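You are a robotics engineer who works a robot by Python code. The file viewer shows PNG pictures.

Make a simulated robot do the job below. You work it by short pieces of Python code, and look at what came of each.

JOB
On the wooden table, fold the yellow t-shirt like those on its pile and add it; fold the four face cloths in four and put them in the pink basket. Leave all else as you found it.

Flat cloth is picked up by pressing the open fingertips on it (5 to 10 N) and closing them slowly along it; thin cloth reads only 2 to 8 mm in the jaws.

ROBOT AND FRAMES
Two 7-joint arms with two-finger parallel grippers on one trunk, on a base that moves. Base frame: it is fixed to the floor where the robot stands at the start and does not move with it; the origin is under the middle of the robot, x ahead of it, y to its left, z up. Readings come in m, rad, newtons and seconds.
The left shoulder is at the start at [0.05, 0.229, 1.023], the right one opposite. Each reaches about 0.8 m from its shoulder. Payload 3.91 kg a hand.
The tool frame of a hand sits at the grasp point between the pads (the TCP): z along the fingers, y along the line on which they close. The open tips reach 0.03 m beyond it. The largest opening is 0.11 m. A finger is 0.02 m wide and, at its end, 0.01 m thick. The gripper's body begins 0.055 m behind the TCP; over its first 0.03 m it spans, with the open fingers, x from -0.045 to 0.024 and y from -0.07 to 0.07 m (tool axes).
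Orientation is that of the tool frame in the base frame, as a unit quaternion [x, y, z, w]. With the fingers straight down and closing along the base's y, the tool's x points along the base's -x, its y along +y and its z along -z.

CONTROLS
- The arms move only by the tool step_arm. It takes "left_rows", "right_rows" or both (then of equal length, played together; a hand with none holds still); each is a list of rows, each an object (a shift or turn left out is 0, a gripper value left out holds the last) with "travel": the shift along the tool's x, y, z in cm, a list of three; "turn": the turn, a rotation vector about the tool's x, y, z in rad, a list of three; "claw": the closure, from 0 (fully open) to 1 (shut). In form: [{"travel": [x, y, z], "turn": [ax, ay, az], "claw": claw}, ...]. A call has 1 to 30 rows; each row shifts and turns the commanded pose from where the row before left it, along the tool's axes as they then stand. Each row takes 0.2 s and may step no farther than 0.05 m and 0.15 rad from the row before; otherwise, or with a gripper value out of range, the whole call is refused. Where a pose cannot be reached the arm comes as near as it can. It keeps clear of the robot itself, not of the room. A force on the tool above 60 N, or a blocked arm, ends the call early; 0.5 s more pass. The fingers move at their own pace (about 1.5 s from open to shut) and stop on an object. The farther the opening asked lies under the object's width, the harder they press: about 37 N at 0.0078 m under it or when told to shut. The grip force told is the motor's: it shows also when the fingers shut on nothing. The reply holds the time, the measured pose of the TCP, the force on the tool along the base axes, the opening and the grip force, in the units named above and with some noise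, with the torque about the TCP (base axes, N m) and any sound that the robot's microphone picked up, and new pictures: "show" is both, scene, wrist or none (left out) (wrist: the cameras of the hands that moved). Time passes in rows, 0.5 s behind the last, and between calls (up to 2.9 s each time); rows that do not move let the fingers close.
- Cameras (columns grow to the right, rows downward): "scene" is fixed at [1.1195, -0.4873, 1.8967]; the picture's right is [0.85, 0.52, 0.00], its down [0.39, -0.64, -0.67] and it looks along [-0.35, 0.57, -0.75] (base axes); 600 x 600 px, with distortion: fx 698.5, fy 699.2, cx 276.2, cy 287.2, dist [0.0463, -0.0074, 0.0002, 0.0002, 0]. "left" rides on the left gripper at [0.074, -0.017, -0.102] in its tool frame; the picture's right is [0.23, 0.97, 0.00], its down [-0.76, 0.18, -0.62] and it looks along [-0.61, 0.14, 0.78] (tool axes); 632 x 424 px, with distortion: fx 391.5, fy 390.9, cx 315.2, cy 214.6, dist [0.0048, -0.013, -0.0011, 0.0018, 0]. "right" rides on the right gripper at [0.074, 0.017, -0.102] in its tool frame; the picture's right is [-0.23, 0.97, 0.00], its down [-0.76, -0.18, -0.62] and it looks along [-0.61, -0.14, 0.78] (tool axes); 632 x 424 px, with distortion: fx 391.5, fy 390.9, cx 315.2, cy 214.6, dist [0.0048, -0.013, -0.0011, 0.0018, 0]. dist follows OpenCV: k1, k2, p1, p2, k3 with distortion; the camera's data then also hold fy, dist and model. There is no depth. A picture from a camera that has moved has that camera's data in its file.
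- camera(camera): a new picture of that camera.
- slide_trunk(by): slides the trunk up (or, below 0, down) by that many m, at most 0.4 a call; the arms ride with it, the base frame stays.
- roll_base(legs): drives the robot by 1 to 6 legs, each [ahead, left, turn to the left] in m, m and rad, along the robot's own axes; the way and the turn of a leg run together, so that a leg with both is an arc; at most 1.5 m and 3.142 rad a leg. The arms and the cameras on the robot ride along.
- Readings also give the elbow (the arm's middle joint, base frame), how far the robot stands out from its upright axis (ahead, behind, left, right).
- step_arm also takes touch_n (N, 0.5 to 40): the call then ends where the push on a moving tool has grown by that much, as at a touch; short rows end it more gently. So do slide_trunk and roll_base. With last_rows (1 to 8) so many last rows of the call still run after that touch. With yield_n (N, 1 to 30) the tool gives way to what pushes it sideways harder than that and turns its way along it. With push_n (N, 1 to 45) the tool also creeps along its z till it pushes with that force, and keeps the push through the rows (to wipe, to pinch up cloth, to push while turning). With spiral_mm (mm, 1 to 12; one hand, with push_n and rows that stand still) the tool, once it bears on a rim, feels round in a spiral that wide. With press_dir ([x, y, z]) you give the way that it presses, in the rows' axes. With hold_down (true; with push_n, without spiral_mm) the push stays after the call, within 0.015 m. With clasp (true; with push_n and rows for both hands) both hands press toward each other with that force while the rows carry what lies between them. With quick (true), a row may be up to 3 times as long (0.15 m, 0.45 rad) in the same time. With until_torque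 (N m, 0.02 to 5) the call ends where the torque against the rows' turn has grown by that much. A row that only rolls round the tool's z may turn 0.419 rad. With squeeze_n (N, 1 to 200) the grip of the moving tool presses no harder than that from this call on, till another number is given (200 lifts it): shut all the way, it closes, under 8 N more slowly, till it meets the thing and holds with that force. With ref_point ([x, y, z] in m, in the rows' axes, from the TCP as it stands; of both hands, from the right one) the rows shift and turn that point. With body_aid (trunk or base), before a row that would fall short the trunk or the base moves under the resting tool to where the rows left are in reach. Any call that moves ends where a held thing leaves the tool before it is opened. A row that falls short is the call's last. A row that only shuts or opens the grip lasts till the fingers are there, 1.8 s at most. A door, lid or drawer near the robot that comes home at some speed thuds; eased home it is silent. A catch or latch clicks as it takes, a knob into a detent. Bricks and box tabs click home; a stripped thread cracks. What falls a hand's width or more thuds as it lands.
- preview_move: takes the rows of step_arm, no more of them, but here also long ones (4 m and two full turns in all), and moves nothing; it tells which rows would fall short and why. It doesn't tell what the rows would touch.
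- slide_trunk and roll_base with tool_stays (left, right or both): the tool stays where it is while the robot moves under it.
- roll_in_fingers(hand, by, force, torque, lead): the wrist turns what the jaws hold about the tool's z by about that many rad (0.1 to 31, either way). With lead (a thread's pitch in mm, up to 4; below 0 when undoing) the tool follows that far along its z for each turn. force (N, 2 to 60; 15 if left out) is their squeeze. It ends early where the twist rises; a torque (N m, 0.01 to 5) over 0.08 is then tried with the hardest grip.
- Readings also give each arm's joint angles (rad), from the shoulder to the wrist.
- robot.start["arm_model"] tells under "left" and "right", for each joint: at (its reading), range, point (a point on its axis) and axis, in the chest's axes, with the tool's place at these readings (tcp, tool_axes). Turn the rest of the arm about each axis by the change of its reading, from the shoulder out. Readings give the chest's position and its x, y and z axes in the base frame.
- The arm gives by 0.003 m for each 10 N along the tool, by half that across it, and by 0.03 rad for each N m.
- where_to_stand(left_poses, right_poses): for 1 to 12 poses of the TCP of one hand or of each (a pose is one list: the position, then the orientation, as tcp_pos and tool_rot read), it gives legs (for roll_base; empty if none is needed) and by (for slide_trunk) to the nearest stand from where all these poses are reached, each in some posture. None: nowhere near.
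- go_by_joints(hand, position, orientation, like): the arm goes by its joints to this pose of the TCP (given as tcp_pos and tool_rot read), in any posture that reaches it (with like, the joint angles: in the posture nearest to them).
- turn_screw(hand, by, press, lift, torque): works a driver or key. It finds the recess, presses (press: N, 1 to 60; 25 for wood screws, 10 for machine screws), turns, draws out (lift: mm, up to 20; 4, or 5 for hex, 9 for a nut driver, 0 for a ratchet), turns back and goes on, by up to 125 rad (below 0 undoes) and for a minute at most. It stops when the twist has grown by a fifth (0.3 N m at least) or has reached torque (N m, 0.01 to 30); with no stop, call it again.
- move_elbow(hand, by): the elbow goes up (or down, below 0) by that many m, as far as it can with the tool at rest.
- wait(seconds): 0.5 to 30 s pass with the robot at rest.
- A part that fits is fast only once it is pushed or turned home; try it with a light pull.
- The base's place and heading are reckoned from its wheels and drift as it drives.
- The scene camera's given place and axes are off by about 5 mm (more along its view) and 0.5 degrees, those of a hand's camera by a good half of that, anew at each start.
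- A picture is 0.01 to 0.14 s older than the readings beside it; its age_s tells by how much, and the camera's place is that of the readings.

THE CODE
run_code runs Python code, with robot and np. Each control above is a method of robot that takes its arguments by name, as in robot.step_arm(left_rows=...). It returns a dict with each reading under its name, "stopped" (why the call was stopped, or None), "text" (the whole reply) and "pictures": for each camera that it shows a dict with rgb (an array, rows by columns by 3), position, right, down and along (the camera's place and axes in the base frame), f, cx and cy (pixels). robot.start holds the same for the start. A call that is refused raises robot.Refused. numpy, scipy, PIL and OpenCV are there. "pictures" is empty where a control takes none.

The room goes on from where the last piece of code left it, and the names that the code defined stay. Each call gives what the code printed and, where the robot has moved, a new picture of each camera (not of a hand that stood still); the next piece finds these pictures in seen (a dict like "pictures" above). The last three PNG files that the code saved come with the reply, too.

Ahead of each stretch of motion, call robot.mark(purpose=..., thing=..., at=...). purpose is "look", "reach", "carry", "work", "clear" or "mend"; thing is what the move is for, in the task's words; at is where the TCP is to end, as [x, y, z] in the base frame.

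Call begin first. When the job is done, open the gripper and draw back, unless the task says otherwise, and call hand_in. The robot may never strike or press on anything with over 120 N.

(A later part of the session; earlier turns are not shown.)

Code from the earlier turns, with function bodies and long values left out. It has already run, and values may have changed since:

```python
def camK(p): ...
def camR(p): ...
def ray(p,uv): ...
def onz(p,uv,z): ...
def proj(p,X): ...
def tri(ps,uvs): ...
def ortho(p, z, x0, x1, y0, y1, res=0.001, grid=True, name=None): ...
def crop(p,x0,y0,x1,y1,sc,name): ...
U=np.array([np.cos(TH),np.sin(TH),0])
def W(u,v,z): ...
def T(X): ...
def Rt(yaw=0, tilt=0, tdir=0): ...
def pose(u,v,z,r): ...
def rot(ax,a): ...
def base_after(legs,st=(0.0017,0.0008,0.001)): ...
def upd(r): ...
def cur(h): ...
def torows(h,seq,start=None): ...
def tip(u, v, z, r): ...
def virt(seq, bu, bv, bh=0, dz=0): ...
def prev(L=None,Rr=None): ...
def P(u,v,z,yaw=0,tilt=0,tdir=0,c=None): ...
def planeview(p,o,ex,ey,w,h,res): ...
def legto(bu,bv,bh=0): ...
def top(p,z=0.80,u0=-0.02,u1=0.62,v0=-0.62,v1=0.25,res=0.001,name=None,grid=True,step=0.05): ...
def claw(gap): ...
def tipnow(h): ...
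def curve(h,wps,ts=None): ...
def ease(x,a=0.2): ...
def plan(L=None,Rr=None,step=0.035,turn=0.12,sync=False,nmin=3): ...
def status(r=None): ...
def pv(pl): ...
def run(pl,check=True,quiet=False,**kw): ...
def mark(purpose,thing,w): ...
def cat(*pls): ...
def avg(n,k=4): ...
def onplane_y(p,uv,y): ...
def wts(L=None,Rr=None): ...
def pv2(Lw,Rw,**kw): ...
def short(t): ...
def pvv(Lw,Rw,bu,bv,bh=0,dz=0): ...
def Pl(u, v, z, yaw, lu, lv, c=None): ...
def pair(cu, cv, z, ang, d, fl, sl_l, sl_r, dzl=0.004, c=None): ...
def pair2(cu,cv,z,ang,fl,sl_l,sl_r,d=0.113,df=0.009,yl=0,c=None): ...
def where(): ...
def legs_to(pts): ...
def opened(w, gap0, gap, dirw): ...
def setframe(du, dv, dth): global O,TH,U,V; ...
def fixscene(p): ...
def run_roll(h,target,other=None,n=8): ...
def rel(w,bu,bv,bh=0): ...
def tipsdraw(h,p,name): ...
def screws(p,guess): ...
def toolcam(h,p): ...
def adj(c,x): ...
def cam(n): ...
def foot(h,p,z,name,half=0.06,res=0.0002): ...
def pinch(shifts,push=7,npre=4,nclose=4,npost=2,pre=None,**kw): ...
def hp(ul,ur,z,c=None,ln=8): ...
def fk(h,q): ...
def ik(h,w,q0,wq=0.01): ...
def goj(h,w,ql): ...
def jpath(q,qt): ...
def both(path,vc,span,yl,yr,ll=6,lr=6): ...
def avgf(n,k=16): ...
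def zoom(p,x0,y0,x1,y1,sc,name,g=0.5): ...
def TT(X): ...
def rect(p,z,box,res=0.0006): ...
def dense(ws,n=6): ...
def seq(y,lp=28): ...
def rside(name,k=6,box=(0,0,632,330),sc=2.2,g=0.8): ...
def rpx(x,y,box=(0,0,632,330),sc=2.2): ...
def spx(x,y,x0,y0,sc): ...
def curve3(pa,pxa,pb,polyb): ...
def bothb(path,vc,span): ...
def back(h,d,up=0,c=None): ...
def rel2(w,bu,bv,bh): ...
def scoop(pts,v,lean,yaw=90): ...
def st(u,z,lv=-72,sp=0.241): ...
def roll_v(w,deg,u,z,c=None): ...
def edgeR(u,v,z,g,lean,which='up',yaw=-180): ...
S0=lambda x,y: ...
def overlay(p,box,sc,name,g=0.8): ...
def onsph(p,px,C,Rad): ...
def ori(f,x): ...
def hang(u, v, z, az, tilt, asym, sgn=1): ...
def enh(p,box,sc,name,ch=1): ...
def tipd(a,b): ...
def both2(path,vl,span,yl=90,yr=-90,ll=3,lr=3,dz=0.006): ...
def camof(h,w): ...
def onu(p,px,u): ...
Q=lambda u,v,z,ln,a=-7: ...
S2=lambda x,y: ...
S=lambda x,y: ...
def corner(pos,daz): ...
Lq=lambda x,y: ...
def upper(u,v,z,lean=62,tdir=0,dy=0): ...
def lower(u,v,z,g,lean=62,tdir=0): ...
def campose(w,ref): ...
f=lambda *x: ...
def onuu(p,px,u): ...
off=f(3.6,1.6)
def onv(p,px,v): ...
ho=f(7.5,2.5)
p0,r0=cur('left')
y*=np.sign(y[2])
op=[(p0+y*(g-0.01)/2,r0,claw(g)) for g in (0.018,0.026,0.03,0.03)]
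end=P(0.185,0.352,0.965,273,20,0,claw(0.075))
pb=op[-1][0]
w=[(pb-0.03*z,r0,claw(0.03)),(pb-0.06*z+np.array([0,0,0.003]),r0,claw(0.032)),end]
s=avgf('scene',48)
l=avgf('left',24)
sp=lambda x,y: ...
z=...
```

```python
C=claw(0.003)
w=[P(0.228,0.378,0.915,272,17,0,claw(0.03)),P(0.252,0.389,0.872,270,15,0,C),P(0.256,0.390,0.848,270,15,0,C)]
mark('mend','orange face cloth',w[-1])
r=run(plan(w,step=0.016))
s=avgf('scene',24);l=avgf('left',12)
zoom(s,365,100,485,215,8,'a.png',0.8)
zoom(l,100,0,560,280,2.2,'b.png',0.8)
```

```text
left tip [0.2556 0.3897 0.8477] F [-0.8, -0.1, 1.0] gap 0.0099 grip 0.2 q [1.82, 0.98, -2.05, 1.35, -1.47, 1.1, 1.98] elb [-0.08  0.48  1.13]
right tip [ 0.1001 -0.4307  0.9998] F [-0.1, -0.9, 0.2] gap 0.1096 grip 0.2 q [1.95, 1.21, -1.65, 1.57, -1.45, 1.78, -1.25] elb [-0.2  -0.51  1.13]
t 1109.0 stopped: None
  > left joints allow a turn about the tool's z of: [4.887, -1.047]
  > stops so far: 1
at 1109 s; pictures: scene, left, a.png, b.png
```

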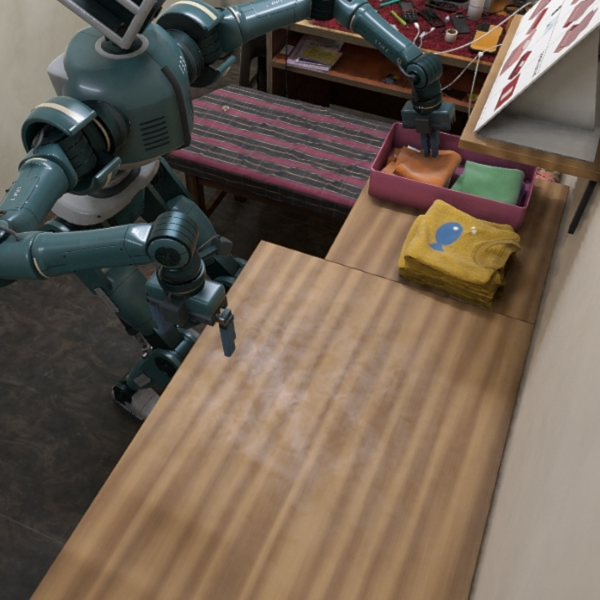

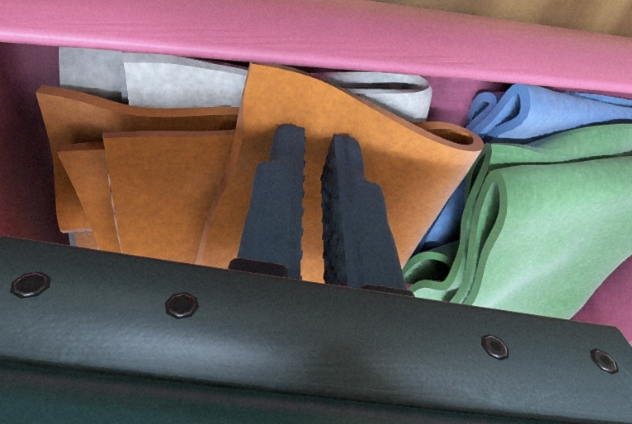

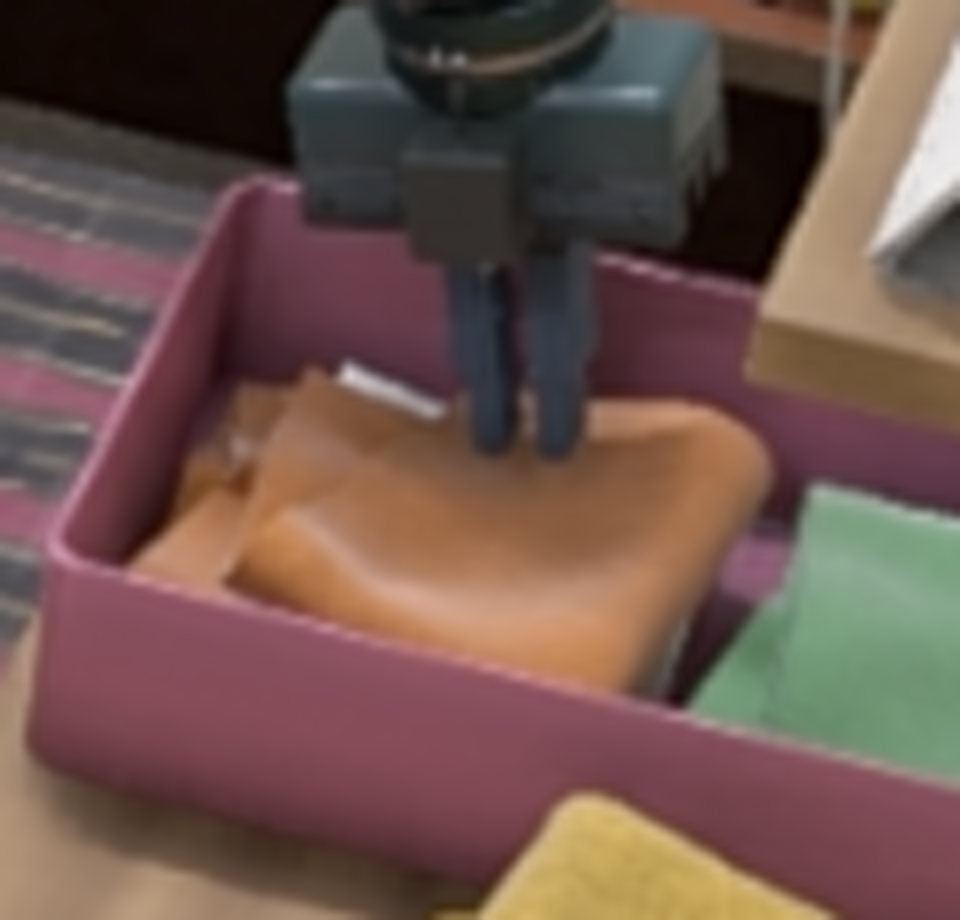

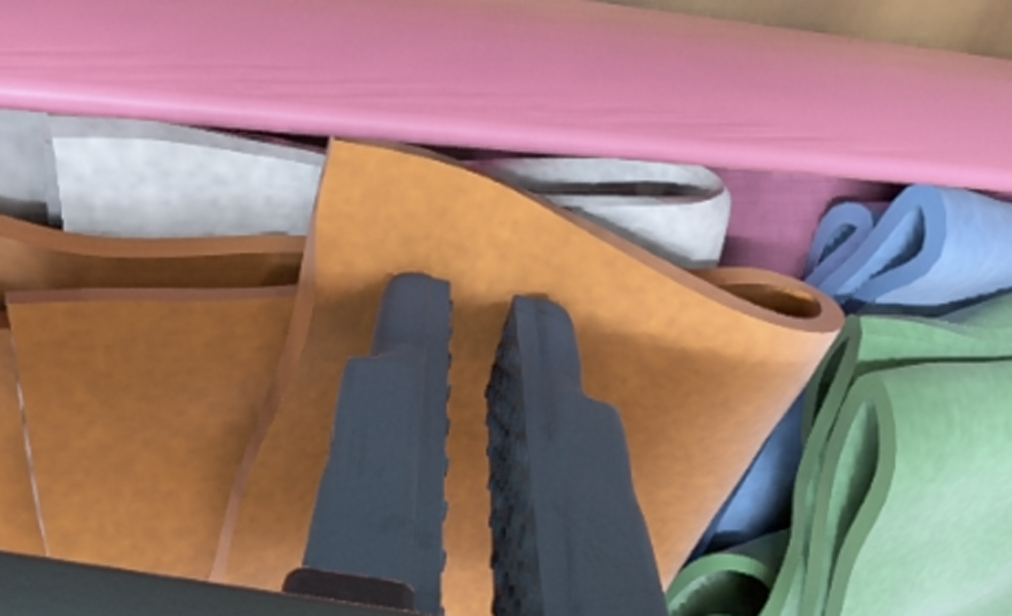

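```python
w=[P(0.250,0.389,0.8515,270,15,0,C),P(0.236,0.386,0.8525,272,15,0,C)]
mark('work','orange face cloth',w[-1])
r=run(plan(w,step=0.005))
s=avgf('scene',24);l=avgf('left',12)
zoom(s,365,100,485,215,8,'a.png',0.8)
zoom(l,20,0,520,280,2.0,'b.png',0.8)
```

```text
left tip [0.2365 0.3866 0.8528] F [-0.1, -0.2, 0.1] gap 0.003 grip 0.0 q [1.86, 1.04, -2.06, 1.48, -1.53, 1.11, 2.07] elb [-0.1   0.49  1.13]
right tip [ 0.1    -0.4306  0.9999] F [0.1, -0.9, 0.0] gap 0.1096 grip 0.0 q [1.95, 1.21, -1.65, 1.57, -1.45, 1.78, -1.25] elb [-0.2  -0.51  1.13]
t 1110.7 stopped: None
  > left joints allow a turn about the tool's z of: [5.061, -0.873]
  > stops so far: 1
at 1111 s; pictures: scene, left, a.png, b.png
```

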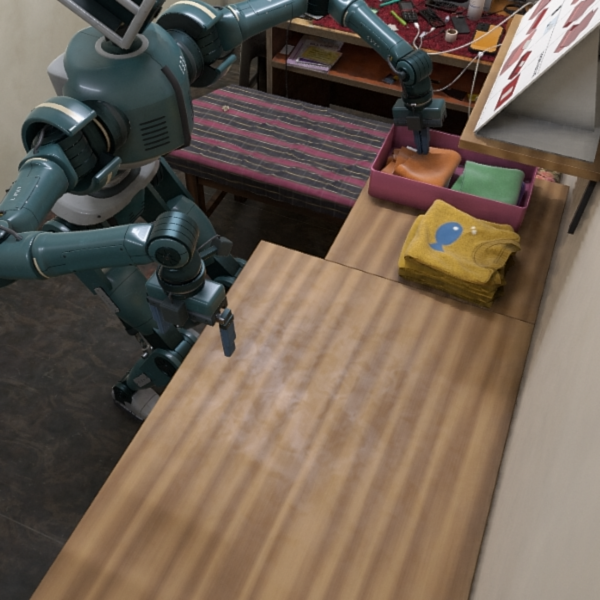

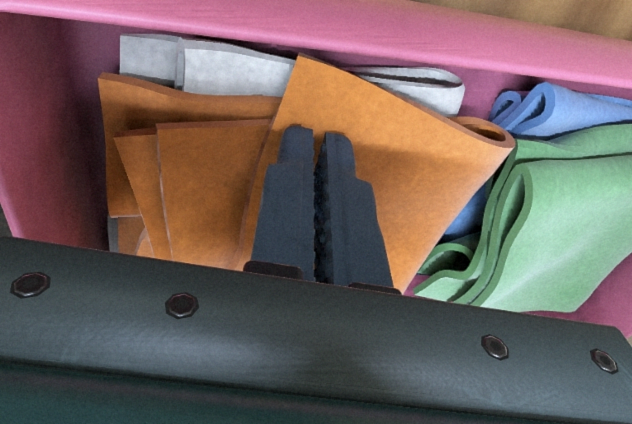

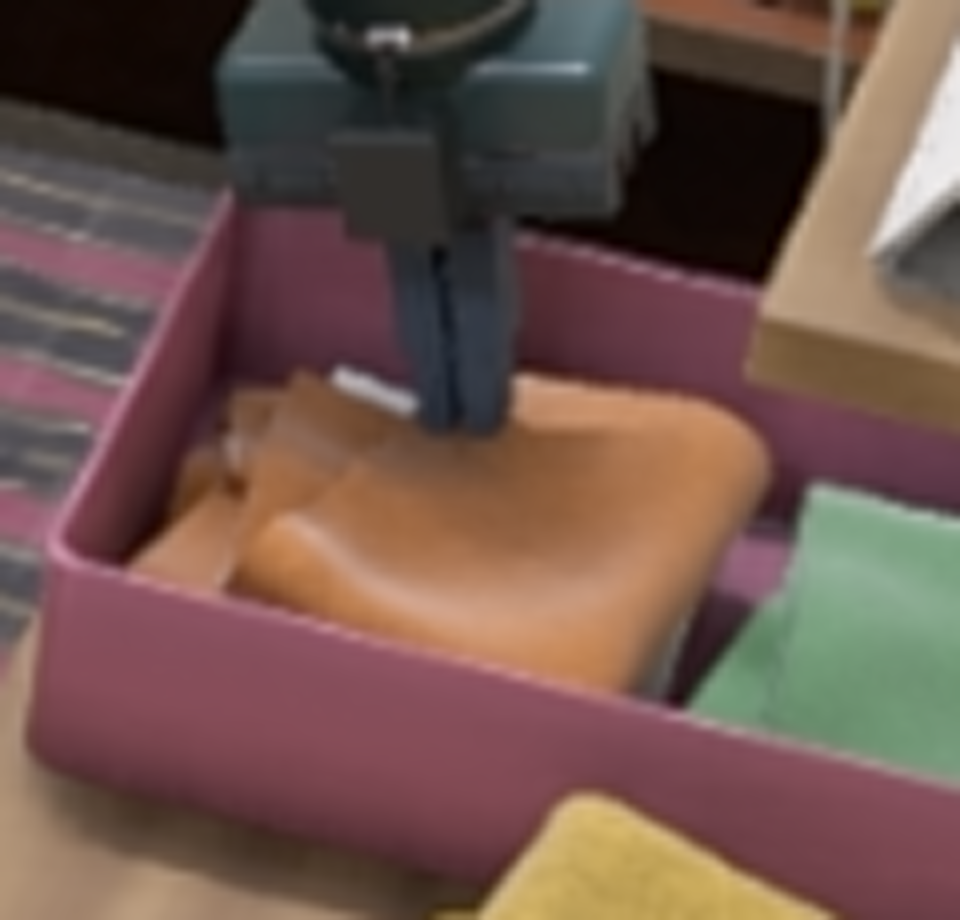

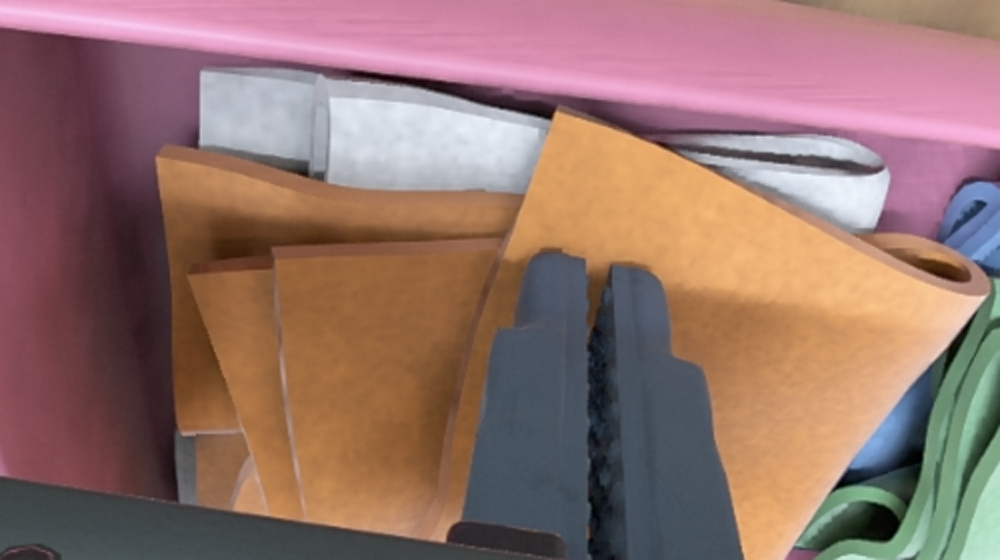

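```python
l_a=l
w=[P(0.2365,0.386,0.8455,272,12,0,C),P(0.231,0.385,0.8445,272,12,0,C),P(0.222,0.384,0.844,273,12,0,C)]
mark('work','orange face cloth',w[-1])
r=run(plan(w,step=0.004))
s=avgf('scene',24);l=avgf('left',12)
zoom(s,365,100,485,215,8,'a.png',0.8)
zoom(l,60,0,560,280,2.0,'b.png',0.8)
```

```text
left tip [0.2223 0.3835 0.8446] F [0.4, -0.1, 1.2] gap 0.003 grip 0.1 q [1.85, 1.03, -2.06, 1.48, -1.5, 1.16, 2.09] elb [-0.1   0.49  1.13]
right tip [ 0.1    -0.4307  0.9998] F [0.1, -0.9, 0.1] gap 0.1096 grip 0.0 q [1.95, 1.21, -1.65, 1.57, -1.45, 1.78, -1.25] elb [-0.2  -0.51  1.13]
t 1113.2 stopped: None
  > left joints allow a turn about the tool's z of: [5.061, -0.873]
  > stops so far: 1
at 1113 s; pictures: scene, left, a.png, b.png
```

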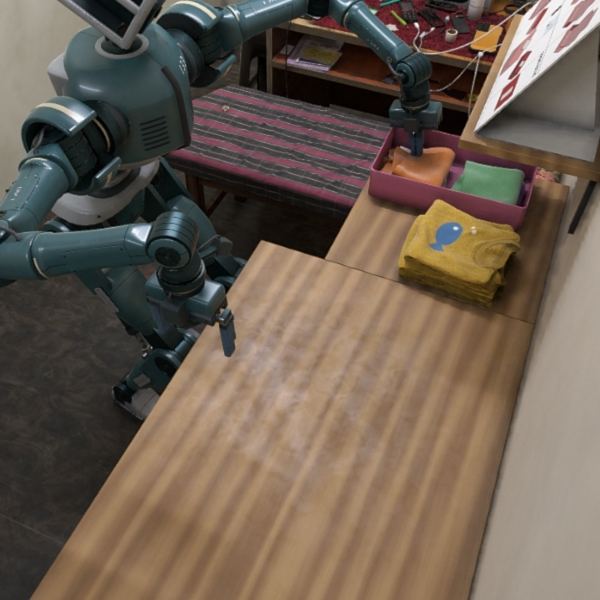

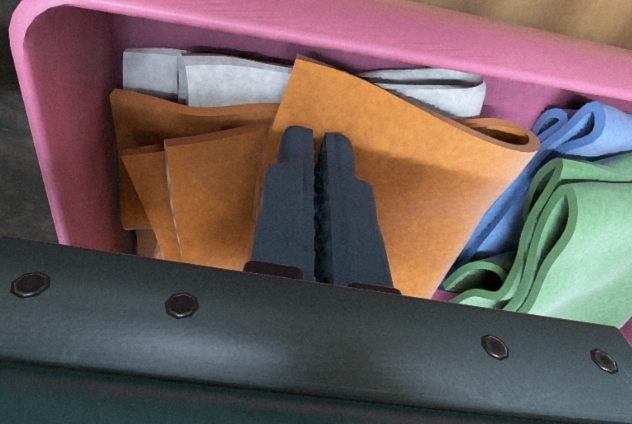

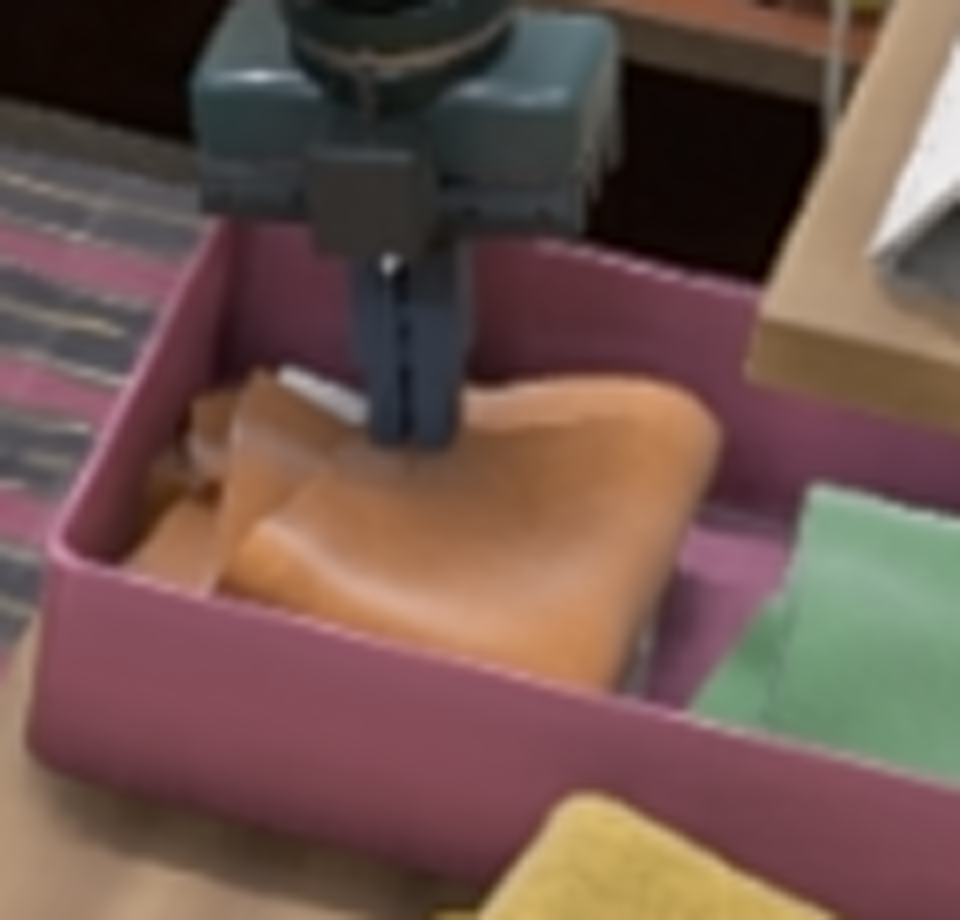

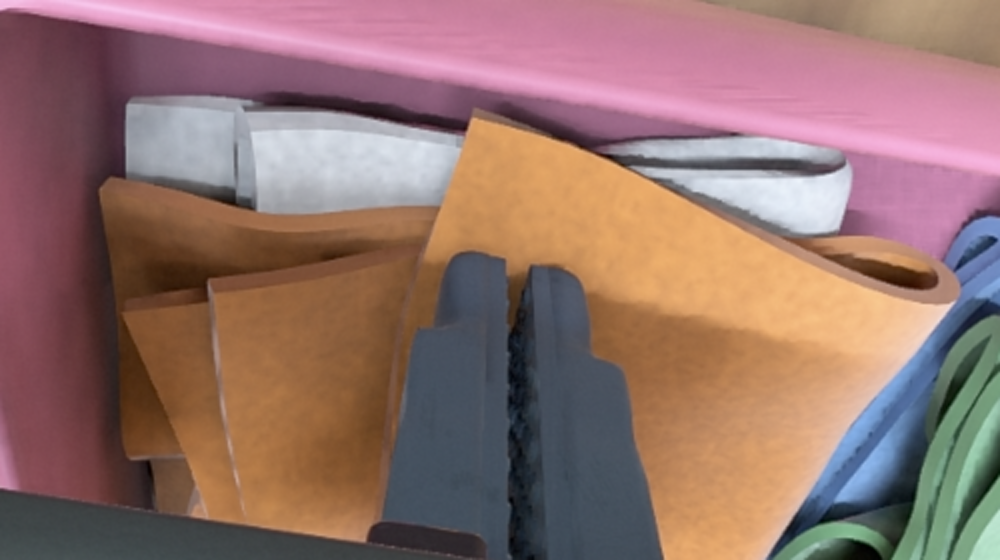

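```python
w=[P(0.230,0.385,0.8442,272,12,0,C),P(0.2385,0.387,0.8445,272,12,0,C)]
mark('mend','orange face cloth',w[-1])
r=run(plan(w,step=0.005),quiet=True)
def rear(u,v,z,g,lean,yaw=270):
    w=P(u,v,z,yaw,lean,0,claw(g) if g>0 else 1.0)
    y=w[1].apply([0,1,0]);y=y*np.sign(y@U)
    return (w[0]+(max(g,0.004)+0.002)/2*y,w[1],w[2])
w=[P(0.2385,0.389,0.858,271,14,0,C),rear(0.222,0.400,0.864,0.02,22),rear(0.215,0.407,0.856,0.036,28)]
mark('reach','orange face cloth',w[-1])
r=run(plan(w,step=0.012))
s=avgf('scene',24);l=avgf('left',12)
zoom(s,365,100,485,215,8,'a.png',0.8)
zoom(l,60,0,560,280,2.0,'b.png',0.8)
```

```text
left tip [0.2319 0.4068 0.8648] F [-0.2, -0.1, 0.0] gap 0.0363 grip 0.0 q [1.88, 1.22, -2.05, 1.66, -1.74, 0.95, 2.13] elb [-0.14  0.52  1.12]
right tip [ 0.1001 -0.4307  0.9997] F [0.1, -0.9, 0.2] gap 0.1096 grip 0.0 q [1.95, 1.21, -1.65, 1.57, -1.45, 1.78, -1.25] elb [-0.2  -0.51  1.13]
t 1116.1 stopped: None
  > left joints allow a turn about the tool's z of: [5.061, -0.873]
  > stops so far: 1
at 1116 s; pictures: scene, left, a.png, b.png
```

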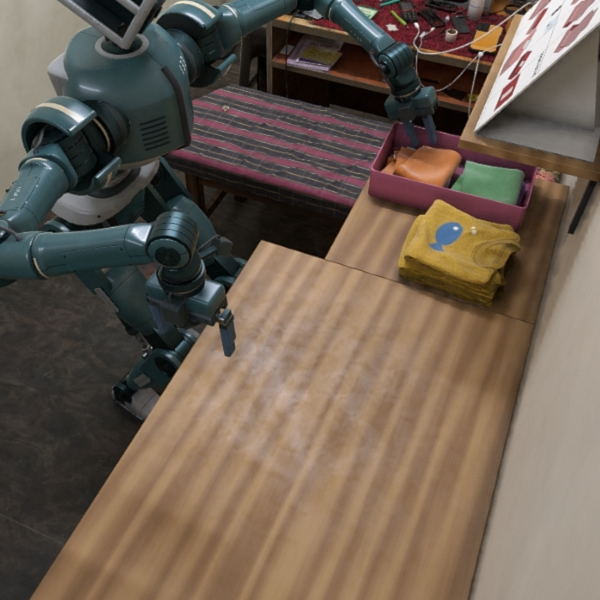

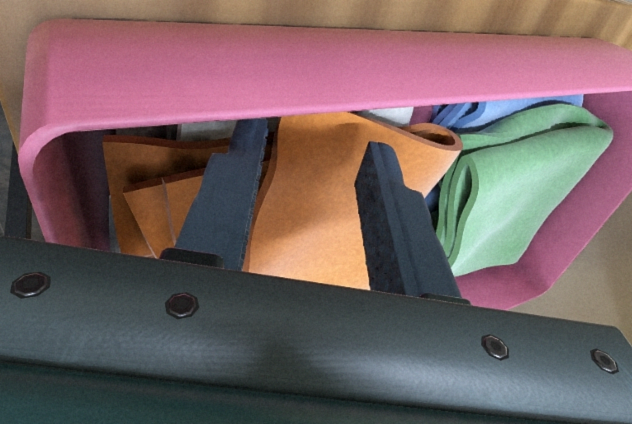

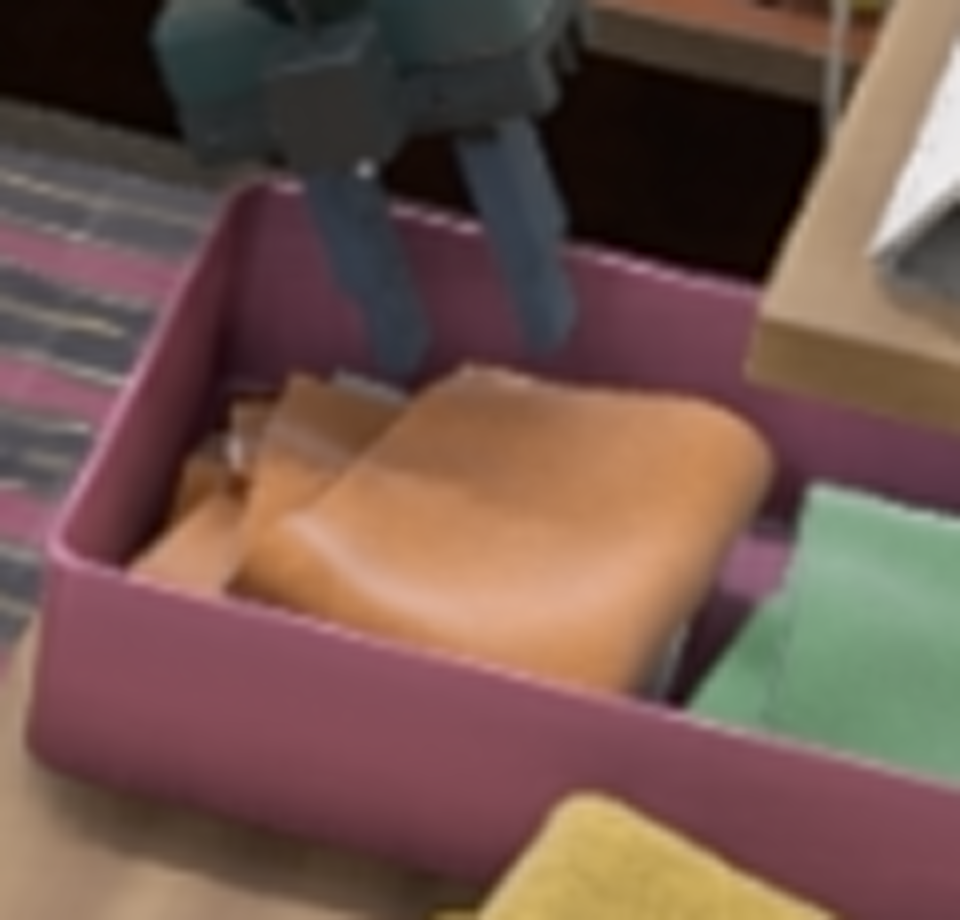

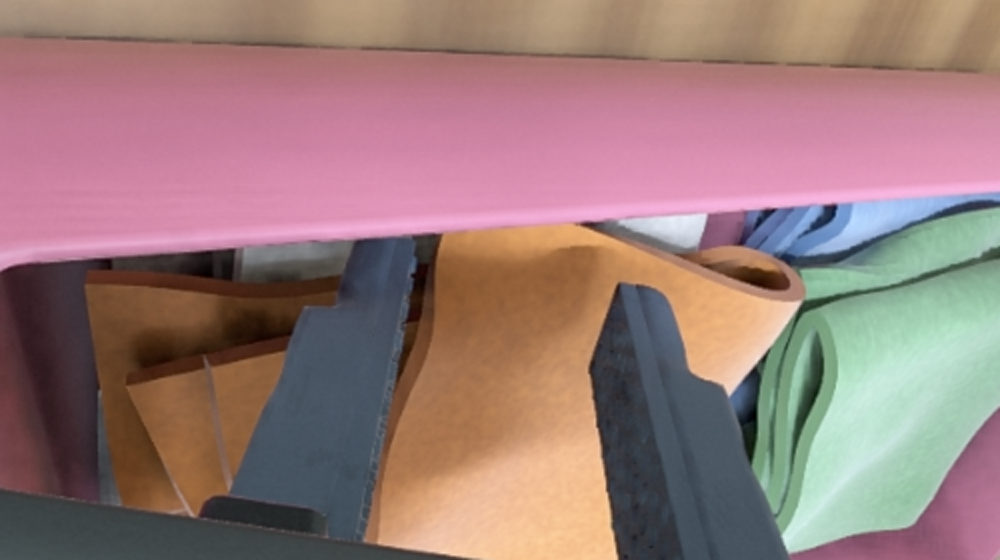

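```python
s=avgf('scene',48)
zoom(s,395,130,445,170,18,'a.png',0.8)
p,r_=cur('left');y=r_.apply([0,1,0]);y*=np.sign(y@U);x=r_.apply([1,0,0]);z=r_.apply([0,0,1])
for nm,t_ in (('rear inner',-0.018),('rear outer',-0.028),('front inner',0.018),('front outer',0.028)):
  for sx in (1,-1):
    X=p+0.03*z+t_*y+sx*0.01*x;print(nm,T(X).round(3),((proj(s,X)[0]+off-f(395,130))*18).round(0),(proj(l,X)[0]+ho).round(0))
for px in ((281,117),(277,150),(265,185)):
    for z_ in (0.835,0.842,0.849,0.856):
        X=onz(l,f(*px)-ho,z_)[0];print(px,z_,T(X).round(3),((proj(s,X)[0]+off-f(395,130))*18).round(0))
```

```text
rear inner [0.216 0.417 0.856] [373. 189.] [282. 123.]
rear inner [0.216 0.397 0.856] [330. 271.] [274. 169.]
rear outer [0.207 0.417 0.852] [305. 201.] [255. 117.]
rear outer [0.207 0.397 0.852] [262. 284.] [248. 164.]
front inner [0.248 0.417 0.873] [621. 142.] [377. 143.]
front inner [0.248 0.397 0.873] [579. 225.] [361. 186.]
front outer [0.257 0.417 0.878] [691. 129.] [402. 148.]
front outer [0.257 0.397 0.878] [649. 213.] [385. 191.]
(281, 117) 0.835 [0.226 0.408 0.835] [404. 372.]
(281, 117) 0.842 [0.223 0.412 0.842] [393. 308.]
(281, 117) 0.849 [0.219 0.415 0.849] [383. 245.]
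(281, 117) 0.856 [0.215 0.419 0.856] [372. 181.]
(277, 150) 0.835 [0.227 0.392 0.835] [376. 440.]
(277, 150) 0.842 [0.223 0.396 0.842] [367. 373.]
(277, 150) 0.849 [0.22  0.401 0.849] [358. 306.]
(277, 150) 0.856 [0.216 0.405 0.856] [348. 239.]
(265, 185) 0.835 [0.224 0.373 0.835] [314. 515.]
(265, 185) 0.842 [0.22  0.378 0.842] [308. 444.]
(265, 185) 0.849 [0.217 0.384 0.849] [302. 373.]
(265, 185) 0.856 [0.213 0.389 0.856] [295. 301.]
at 1116 s; pictures: a.png
```

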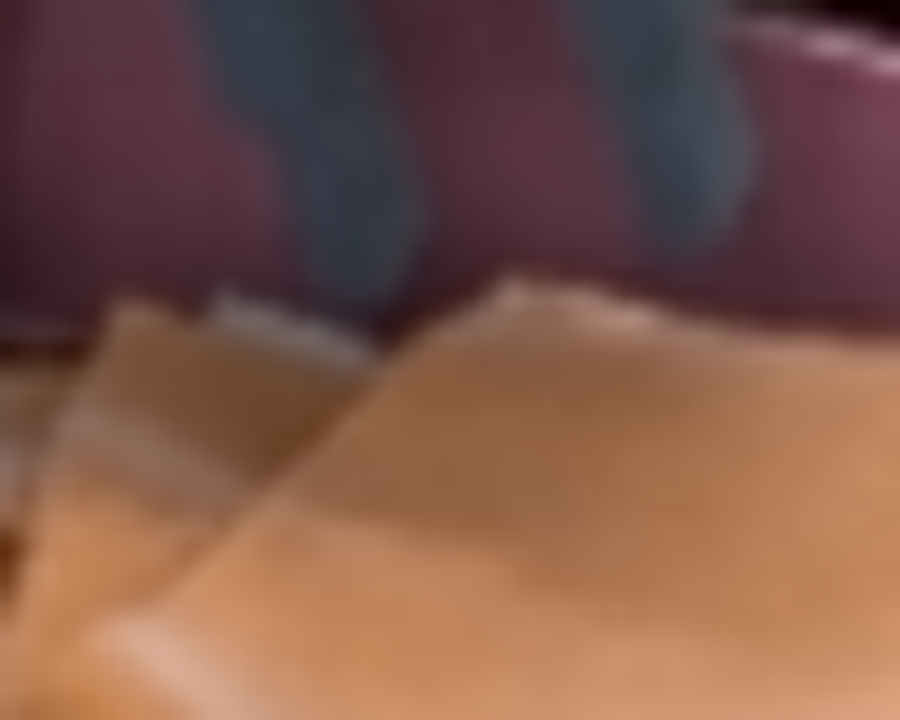

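```python
w=[rear(0.214,0.406,0.843,0.036,28),rear(0.216,0.406,0.835,0.036,28),rear(0.224,0.406,0.835,0.036,28),rear(0.230,0.406,0.841,0.033,28)]
mark('reach','orange face cloth',w[-1])
r=run(plan(w,step=0.006),touch_n=4)
s=avgf('scene',24);l=avgf('left',12)
zoom(s,385,120,455,180,13,'a.png',0.8)
zoom(l,140,60,480,280,3.0,'b.png',0.6)
```

```text
left tip [0.2454 0.4057 0.8492] F [-0.6, -0.2, 0.2] gap 0.0323 grip 0.0 q [1.87, 1.17, -2.1, 1.6, -1.71, 0.88, 2.12] elb [-0.13  0.51  1.12]
right tip [ 0.1001 -0.4306  0.9998] F [0.3, -0.9, 0.0] gap 0.1096 grip 0.1 q [1.96, 1.21, -1.65, 1.57, -1.45, 1.78, -1.25] elb [-0.19 -0.51  1.13]
t 1118.4 stopped: None
  > left joints allow a turn about the tool's z of: [5.061, -0.873]
  > stops so far: 1
at 1118 s; pictures: scene, left, a.png, b.png
```

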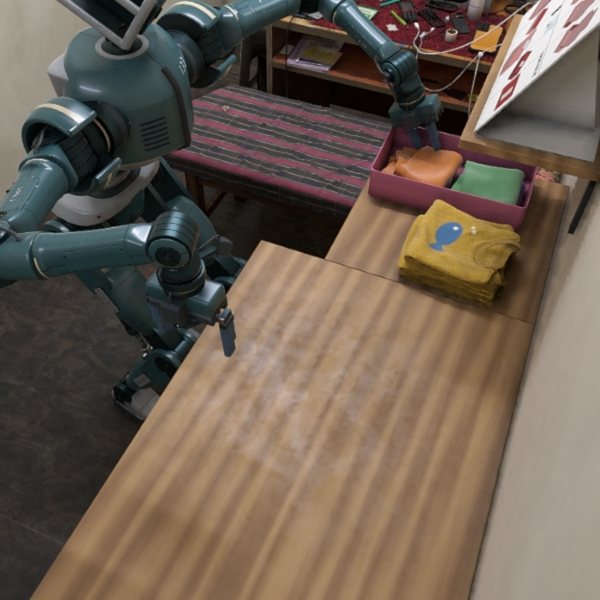

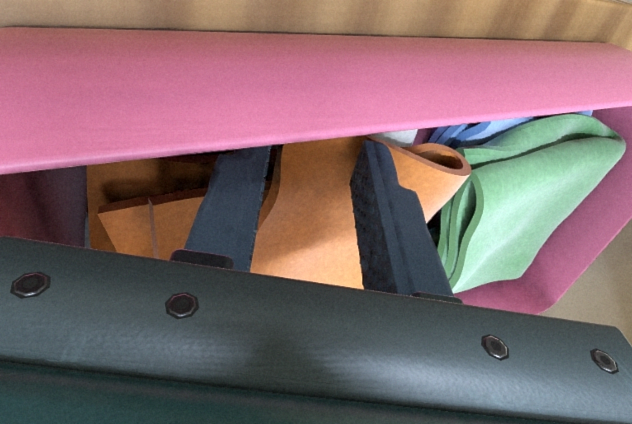

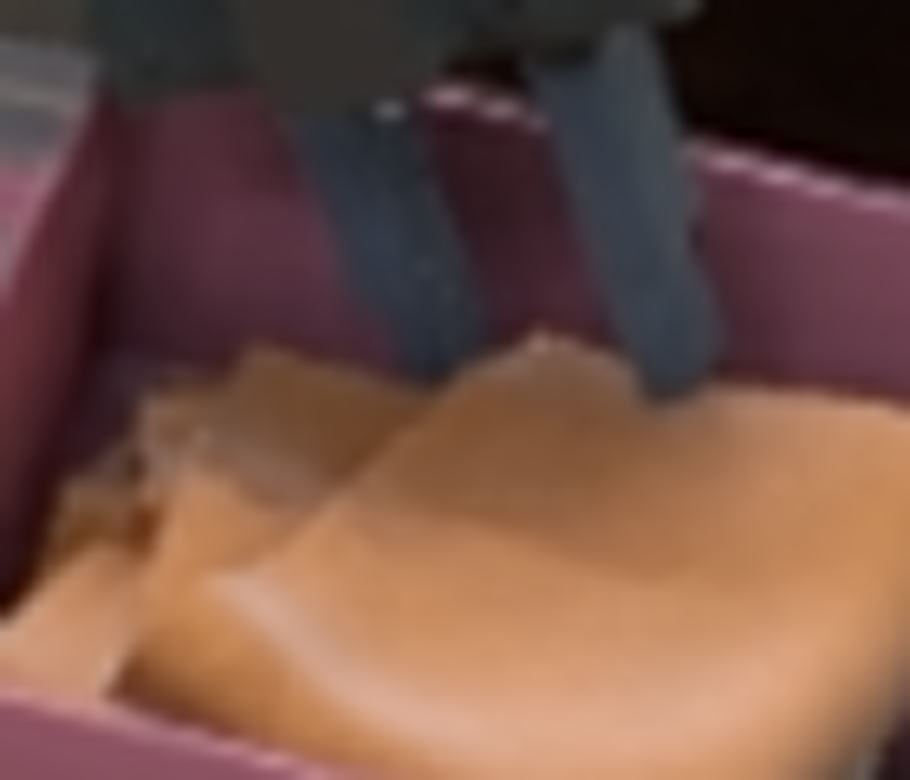

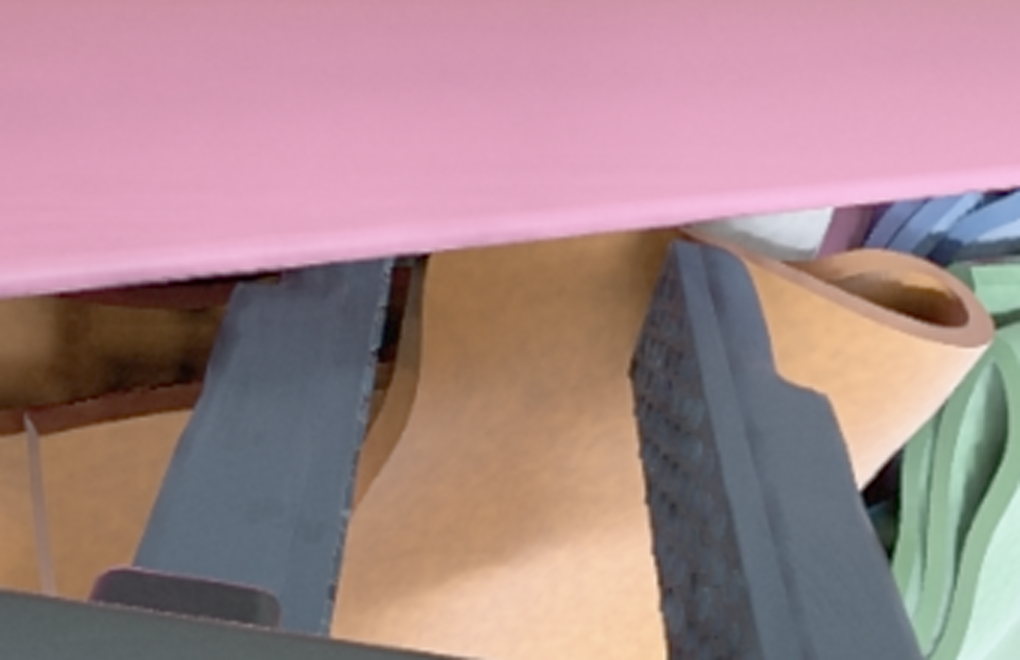

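```python
p,r_=cur('left');y=r_.apply([0,1,0]);y*=np.sign(y@U);x=r_.apply([1,0,0]);z=r_.apply([0,0,1])
off2=off+f(3.1,1.1)
for nm,t_ in (('rear inner',-0.016),('front inner',0.016)):
  for sx in (1,-1):
    X=p+0.03*z+t_*y+sx*0.01*x;print(nm,T(X).round(3),((proj(s,X)[0]+off2-f(385,120))*13).round(0),((proj(l,X)[0]+ho-f(140,60))*3).round(0))
for px in ((428,258),(420,370),(400,440),(355,510)):
    for z_ in (0.842,0.849,0.856,0.863):
        X=onz(l,f(140+px[0]/3,60+px[1]/3)-ho,z_)[0];d=X-(p+0.03*z)
        print(px,z_,T(X).round(3),((proj(s,X)[0]+off2-f(385,120))*13).round(0),'depth in jaws %.3f side %.3f'%(-d@z,d@y))
```

```text
rear inner [0.231 0.416 0.842] [504. 368.] [443. 192.]
rear inner [0.231 0.396 0.842] [474. 427.] [417. 330.]
front inner [0.26  0.416 0.857] [664. 338.] [694. 246.]
front inner [0.259 0.396 0.857] [634. 398.] [650. 376.]
(428, 258) 0.842 [0.231 0.407 0.842] [489. 392.] depth in jaws 0.001 side -0.016
(428, 258) 0.849 [0.227 0.411 0.849] [481. 344.] depth in jaws 0.009 side -0.016
(428, 258) 0.856 [0.223 0.416 0.856] [474. 295.] depth in jaws 0.017 side -0.016
(428, 258) 0.863 [0.219 0.42  0.863] [466. 246.] depth in jaws 0.025 side -0.017
(420, 370) 0.842 [0.233 0.389 0.842] [472. 448.] depth in jaws -0.001 side -0.015
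(420, 370) 0.849 [0.229 0.395 0.849] [466. 396.] depth in jaws 0.008 side -0.015
(420, 370) 0.856 [0.225 0.4   0.856] [459. 344.] depth in jaws 0.016 side -0.015
(420, 370) 0.863 [0.221 0.406 0.863] [453. 291.] depth in jaws 0.024 side -0.015
(400, 440) 0.842 [0.232 0.377 0.842] [449. 484.] depth in jaws -0.000 side -0.015
(400, 440) 0.849 [0.228 0.383 0.849] [444. 429.] depth in jaws 0.008 side -0.016
(400, 440) 0.856 [0.224 0.389 0.856] [439. 375.] depth in jaws 0.016 side -0.016
(400, 440) 0.863 [0.22  0.396 0.863] [434. 320.] depth in jaws 0.024 side -0.016
(355, 510) 0.842 [0.227 0.364 0.842] [403. 515.] depth in jaws 0.002 side -0.020
(355, 510) 0.849 [0.223 0.371 0.849] [401. 459.] depth in jaws 0.010 side -0.020
(355, 510) 0.856 [0.22  0.378 0.856] [399. 402.] depth in jaws 0.018 side -0.020
(355, 510) 0.863 [0.216 0.385 0.863] [396. 345.] depth in jaws 0.026 side -0.020
at 1118 s; pictures: none, as the robot has not moved
```

```python
w=[rear(0.231,0.406,0.8415,0.025,28),rear(0.232,0.406,0.842,0.018,28),rear(0.232,0.406,0.8425,0.011,28),rear(0.232,0.406,0.843,0,28)]
mark('reach','orange face cloth',w[-1])
r=run({'left':w+[w[-1]]*4},squeeze_n=15)
s=avgf('scene',24);l=avgf('left',12)
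zoom(s,385,120,455,180,13,'a.png',0.8)
zoom(l,140,60,480,280,3.0,'b.png',0.6)
```

```text
left tip [0.2348 0.4062 0.8438] F [0.0, 0.2, 0.3] gap 0.0026 grip 37.3 q [1.87, 1.2, -2.11, 1.66, -1.77, 0.88, 2.17] elb [-0.14  0.52  1.11]
right tip [ 0.1001 -0.4307  0.9997] F [0.1, -0.8, 0.1] gap 0.1096 grip 0.0 q [1.96, 1.21, -1.65, 1.57, -1.45, 1.78, -1.25] elb [-0.19 -0.51  1.13]
t 1120.2 stopped: None
  > left joints allow a turn about the tool's z of: [5.061, -0.873]
  > stops so far: 1
at 1120 s; pictures: scene, left, a.png, b.png
```

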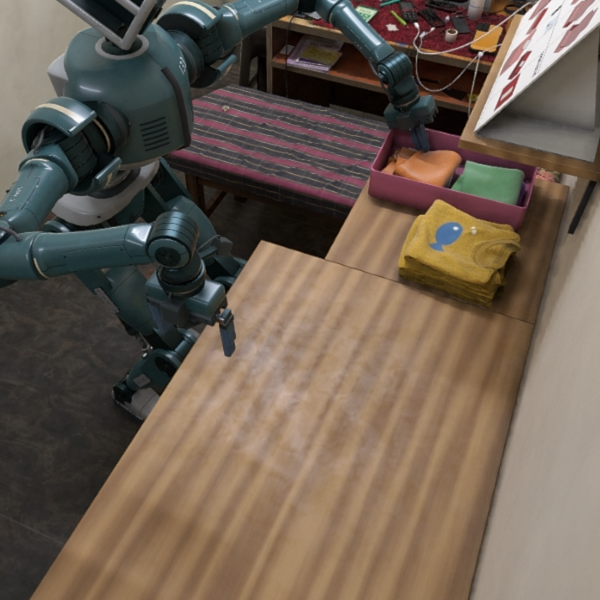

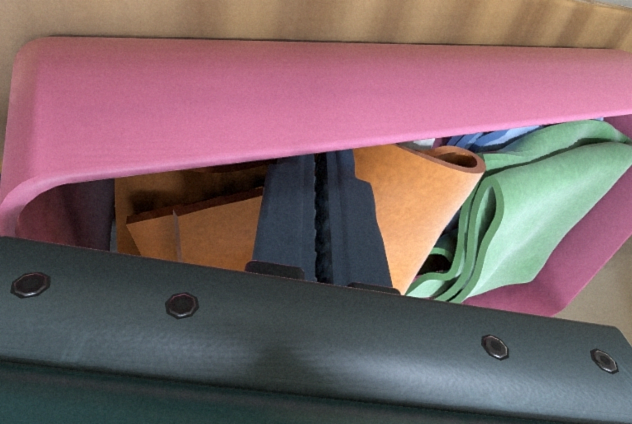

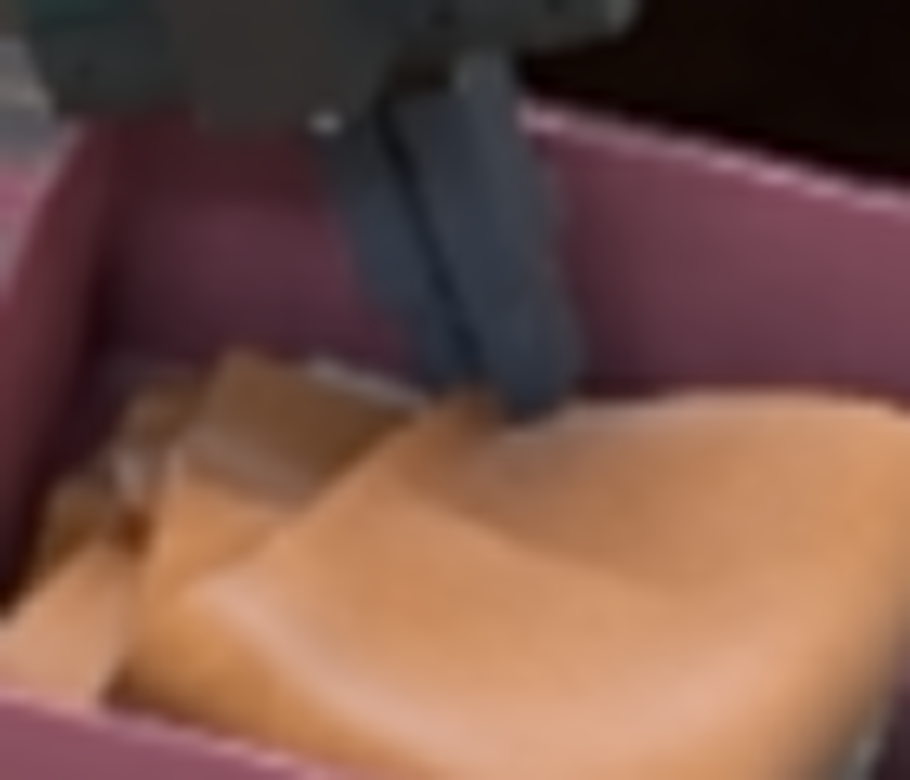

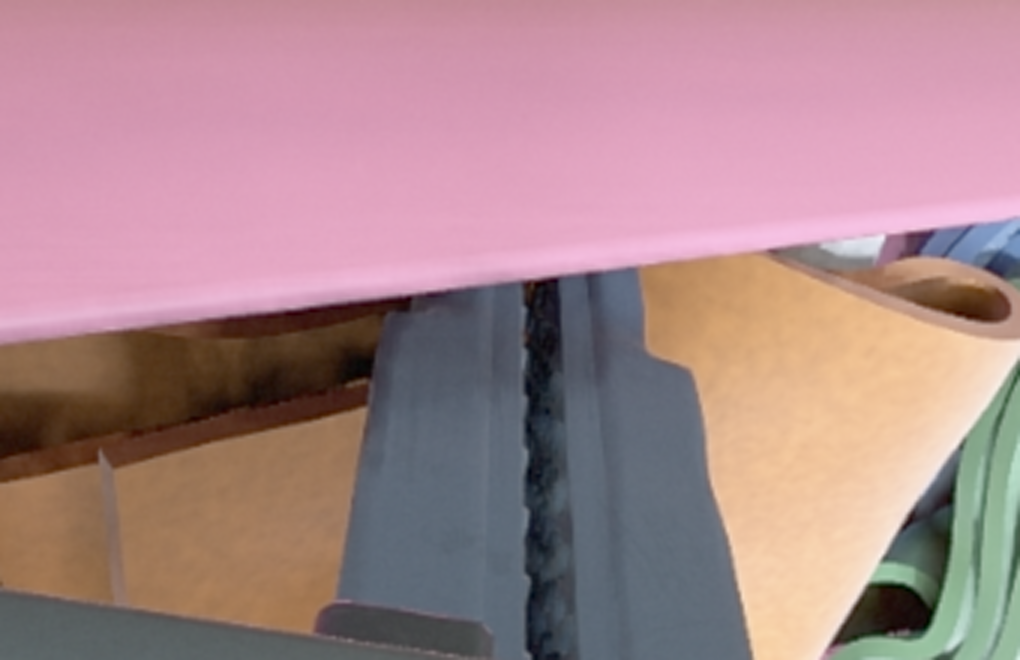

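```python
w=[P(0.232,0.405,0.858,271,24,0,1.0),P(0.220,0.400,0.868,275,19,0,1.0),P(0.200,0.391,0.868,281,14,0,1.0)]
mark('work','orange face cloth',P(0.19,0.386,0.856,284,12))
r=run(plan(w,step=0.008))
s=avgf('scene',24);l=avgf('left',12)
zoom(s,365,100,485,215,8,'a.png',0.8)
zoom(l,100,0,632,300,1.9,'b.png',0.7)
```

```text
left tip [0.2001 0.3913 0.8689] F [-0.1, -0.2, -0.2] gap 0.0029 grip 15.7 q [1.93, 1.15, -2.06, 1.61, -1.54, 1.19, 2.26] elb [-0.13  0.51  1.13]
right tip [ 0.1001 -0.4307  0.9998] F [0.3, -0.8, 0.0] gap 0.1096 grip 0.0 q [1.96, 1.21, -1.65, 1.57, -1.45, 1.78, -1.25] elb [-0.19 -0.51  1.13]
t 1122.7 stopped: None
  > left joints allow a turn about the tool's z of: [5.236, -0.698]
  > stops so far: 1
at 1123 s; pictures: scene, left, a.png, b.png
```

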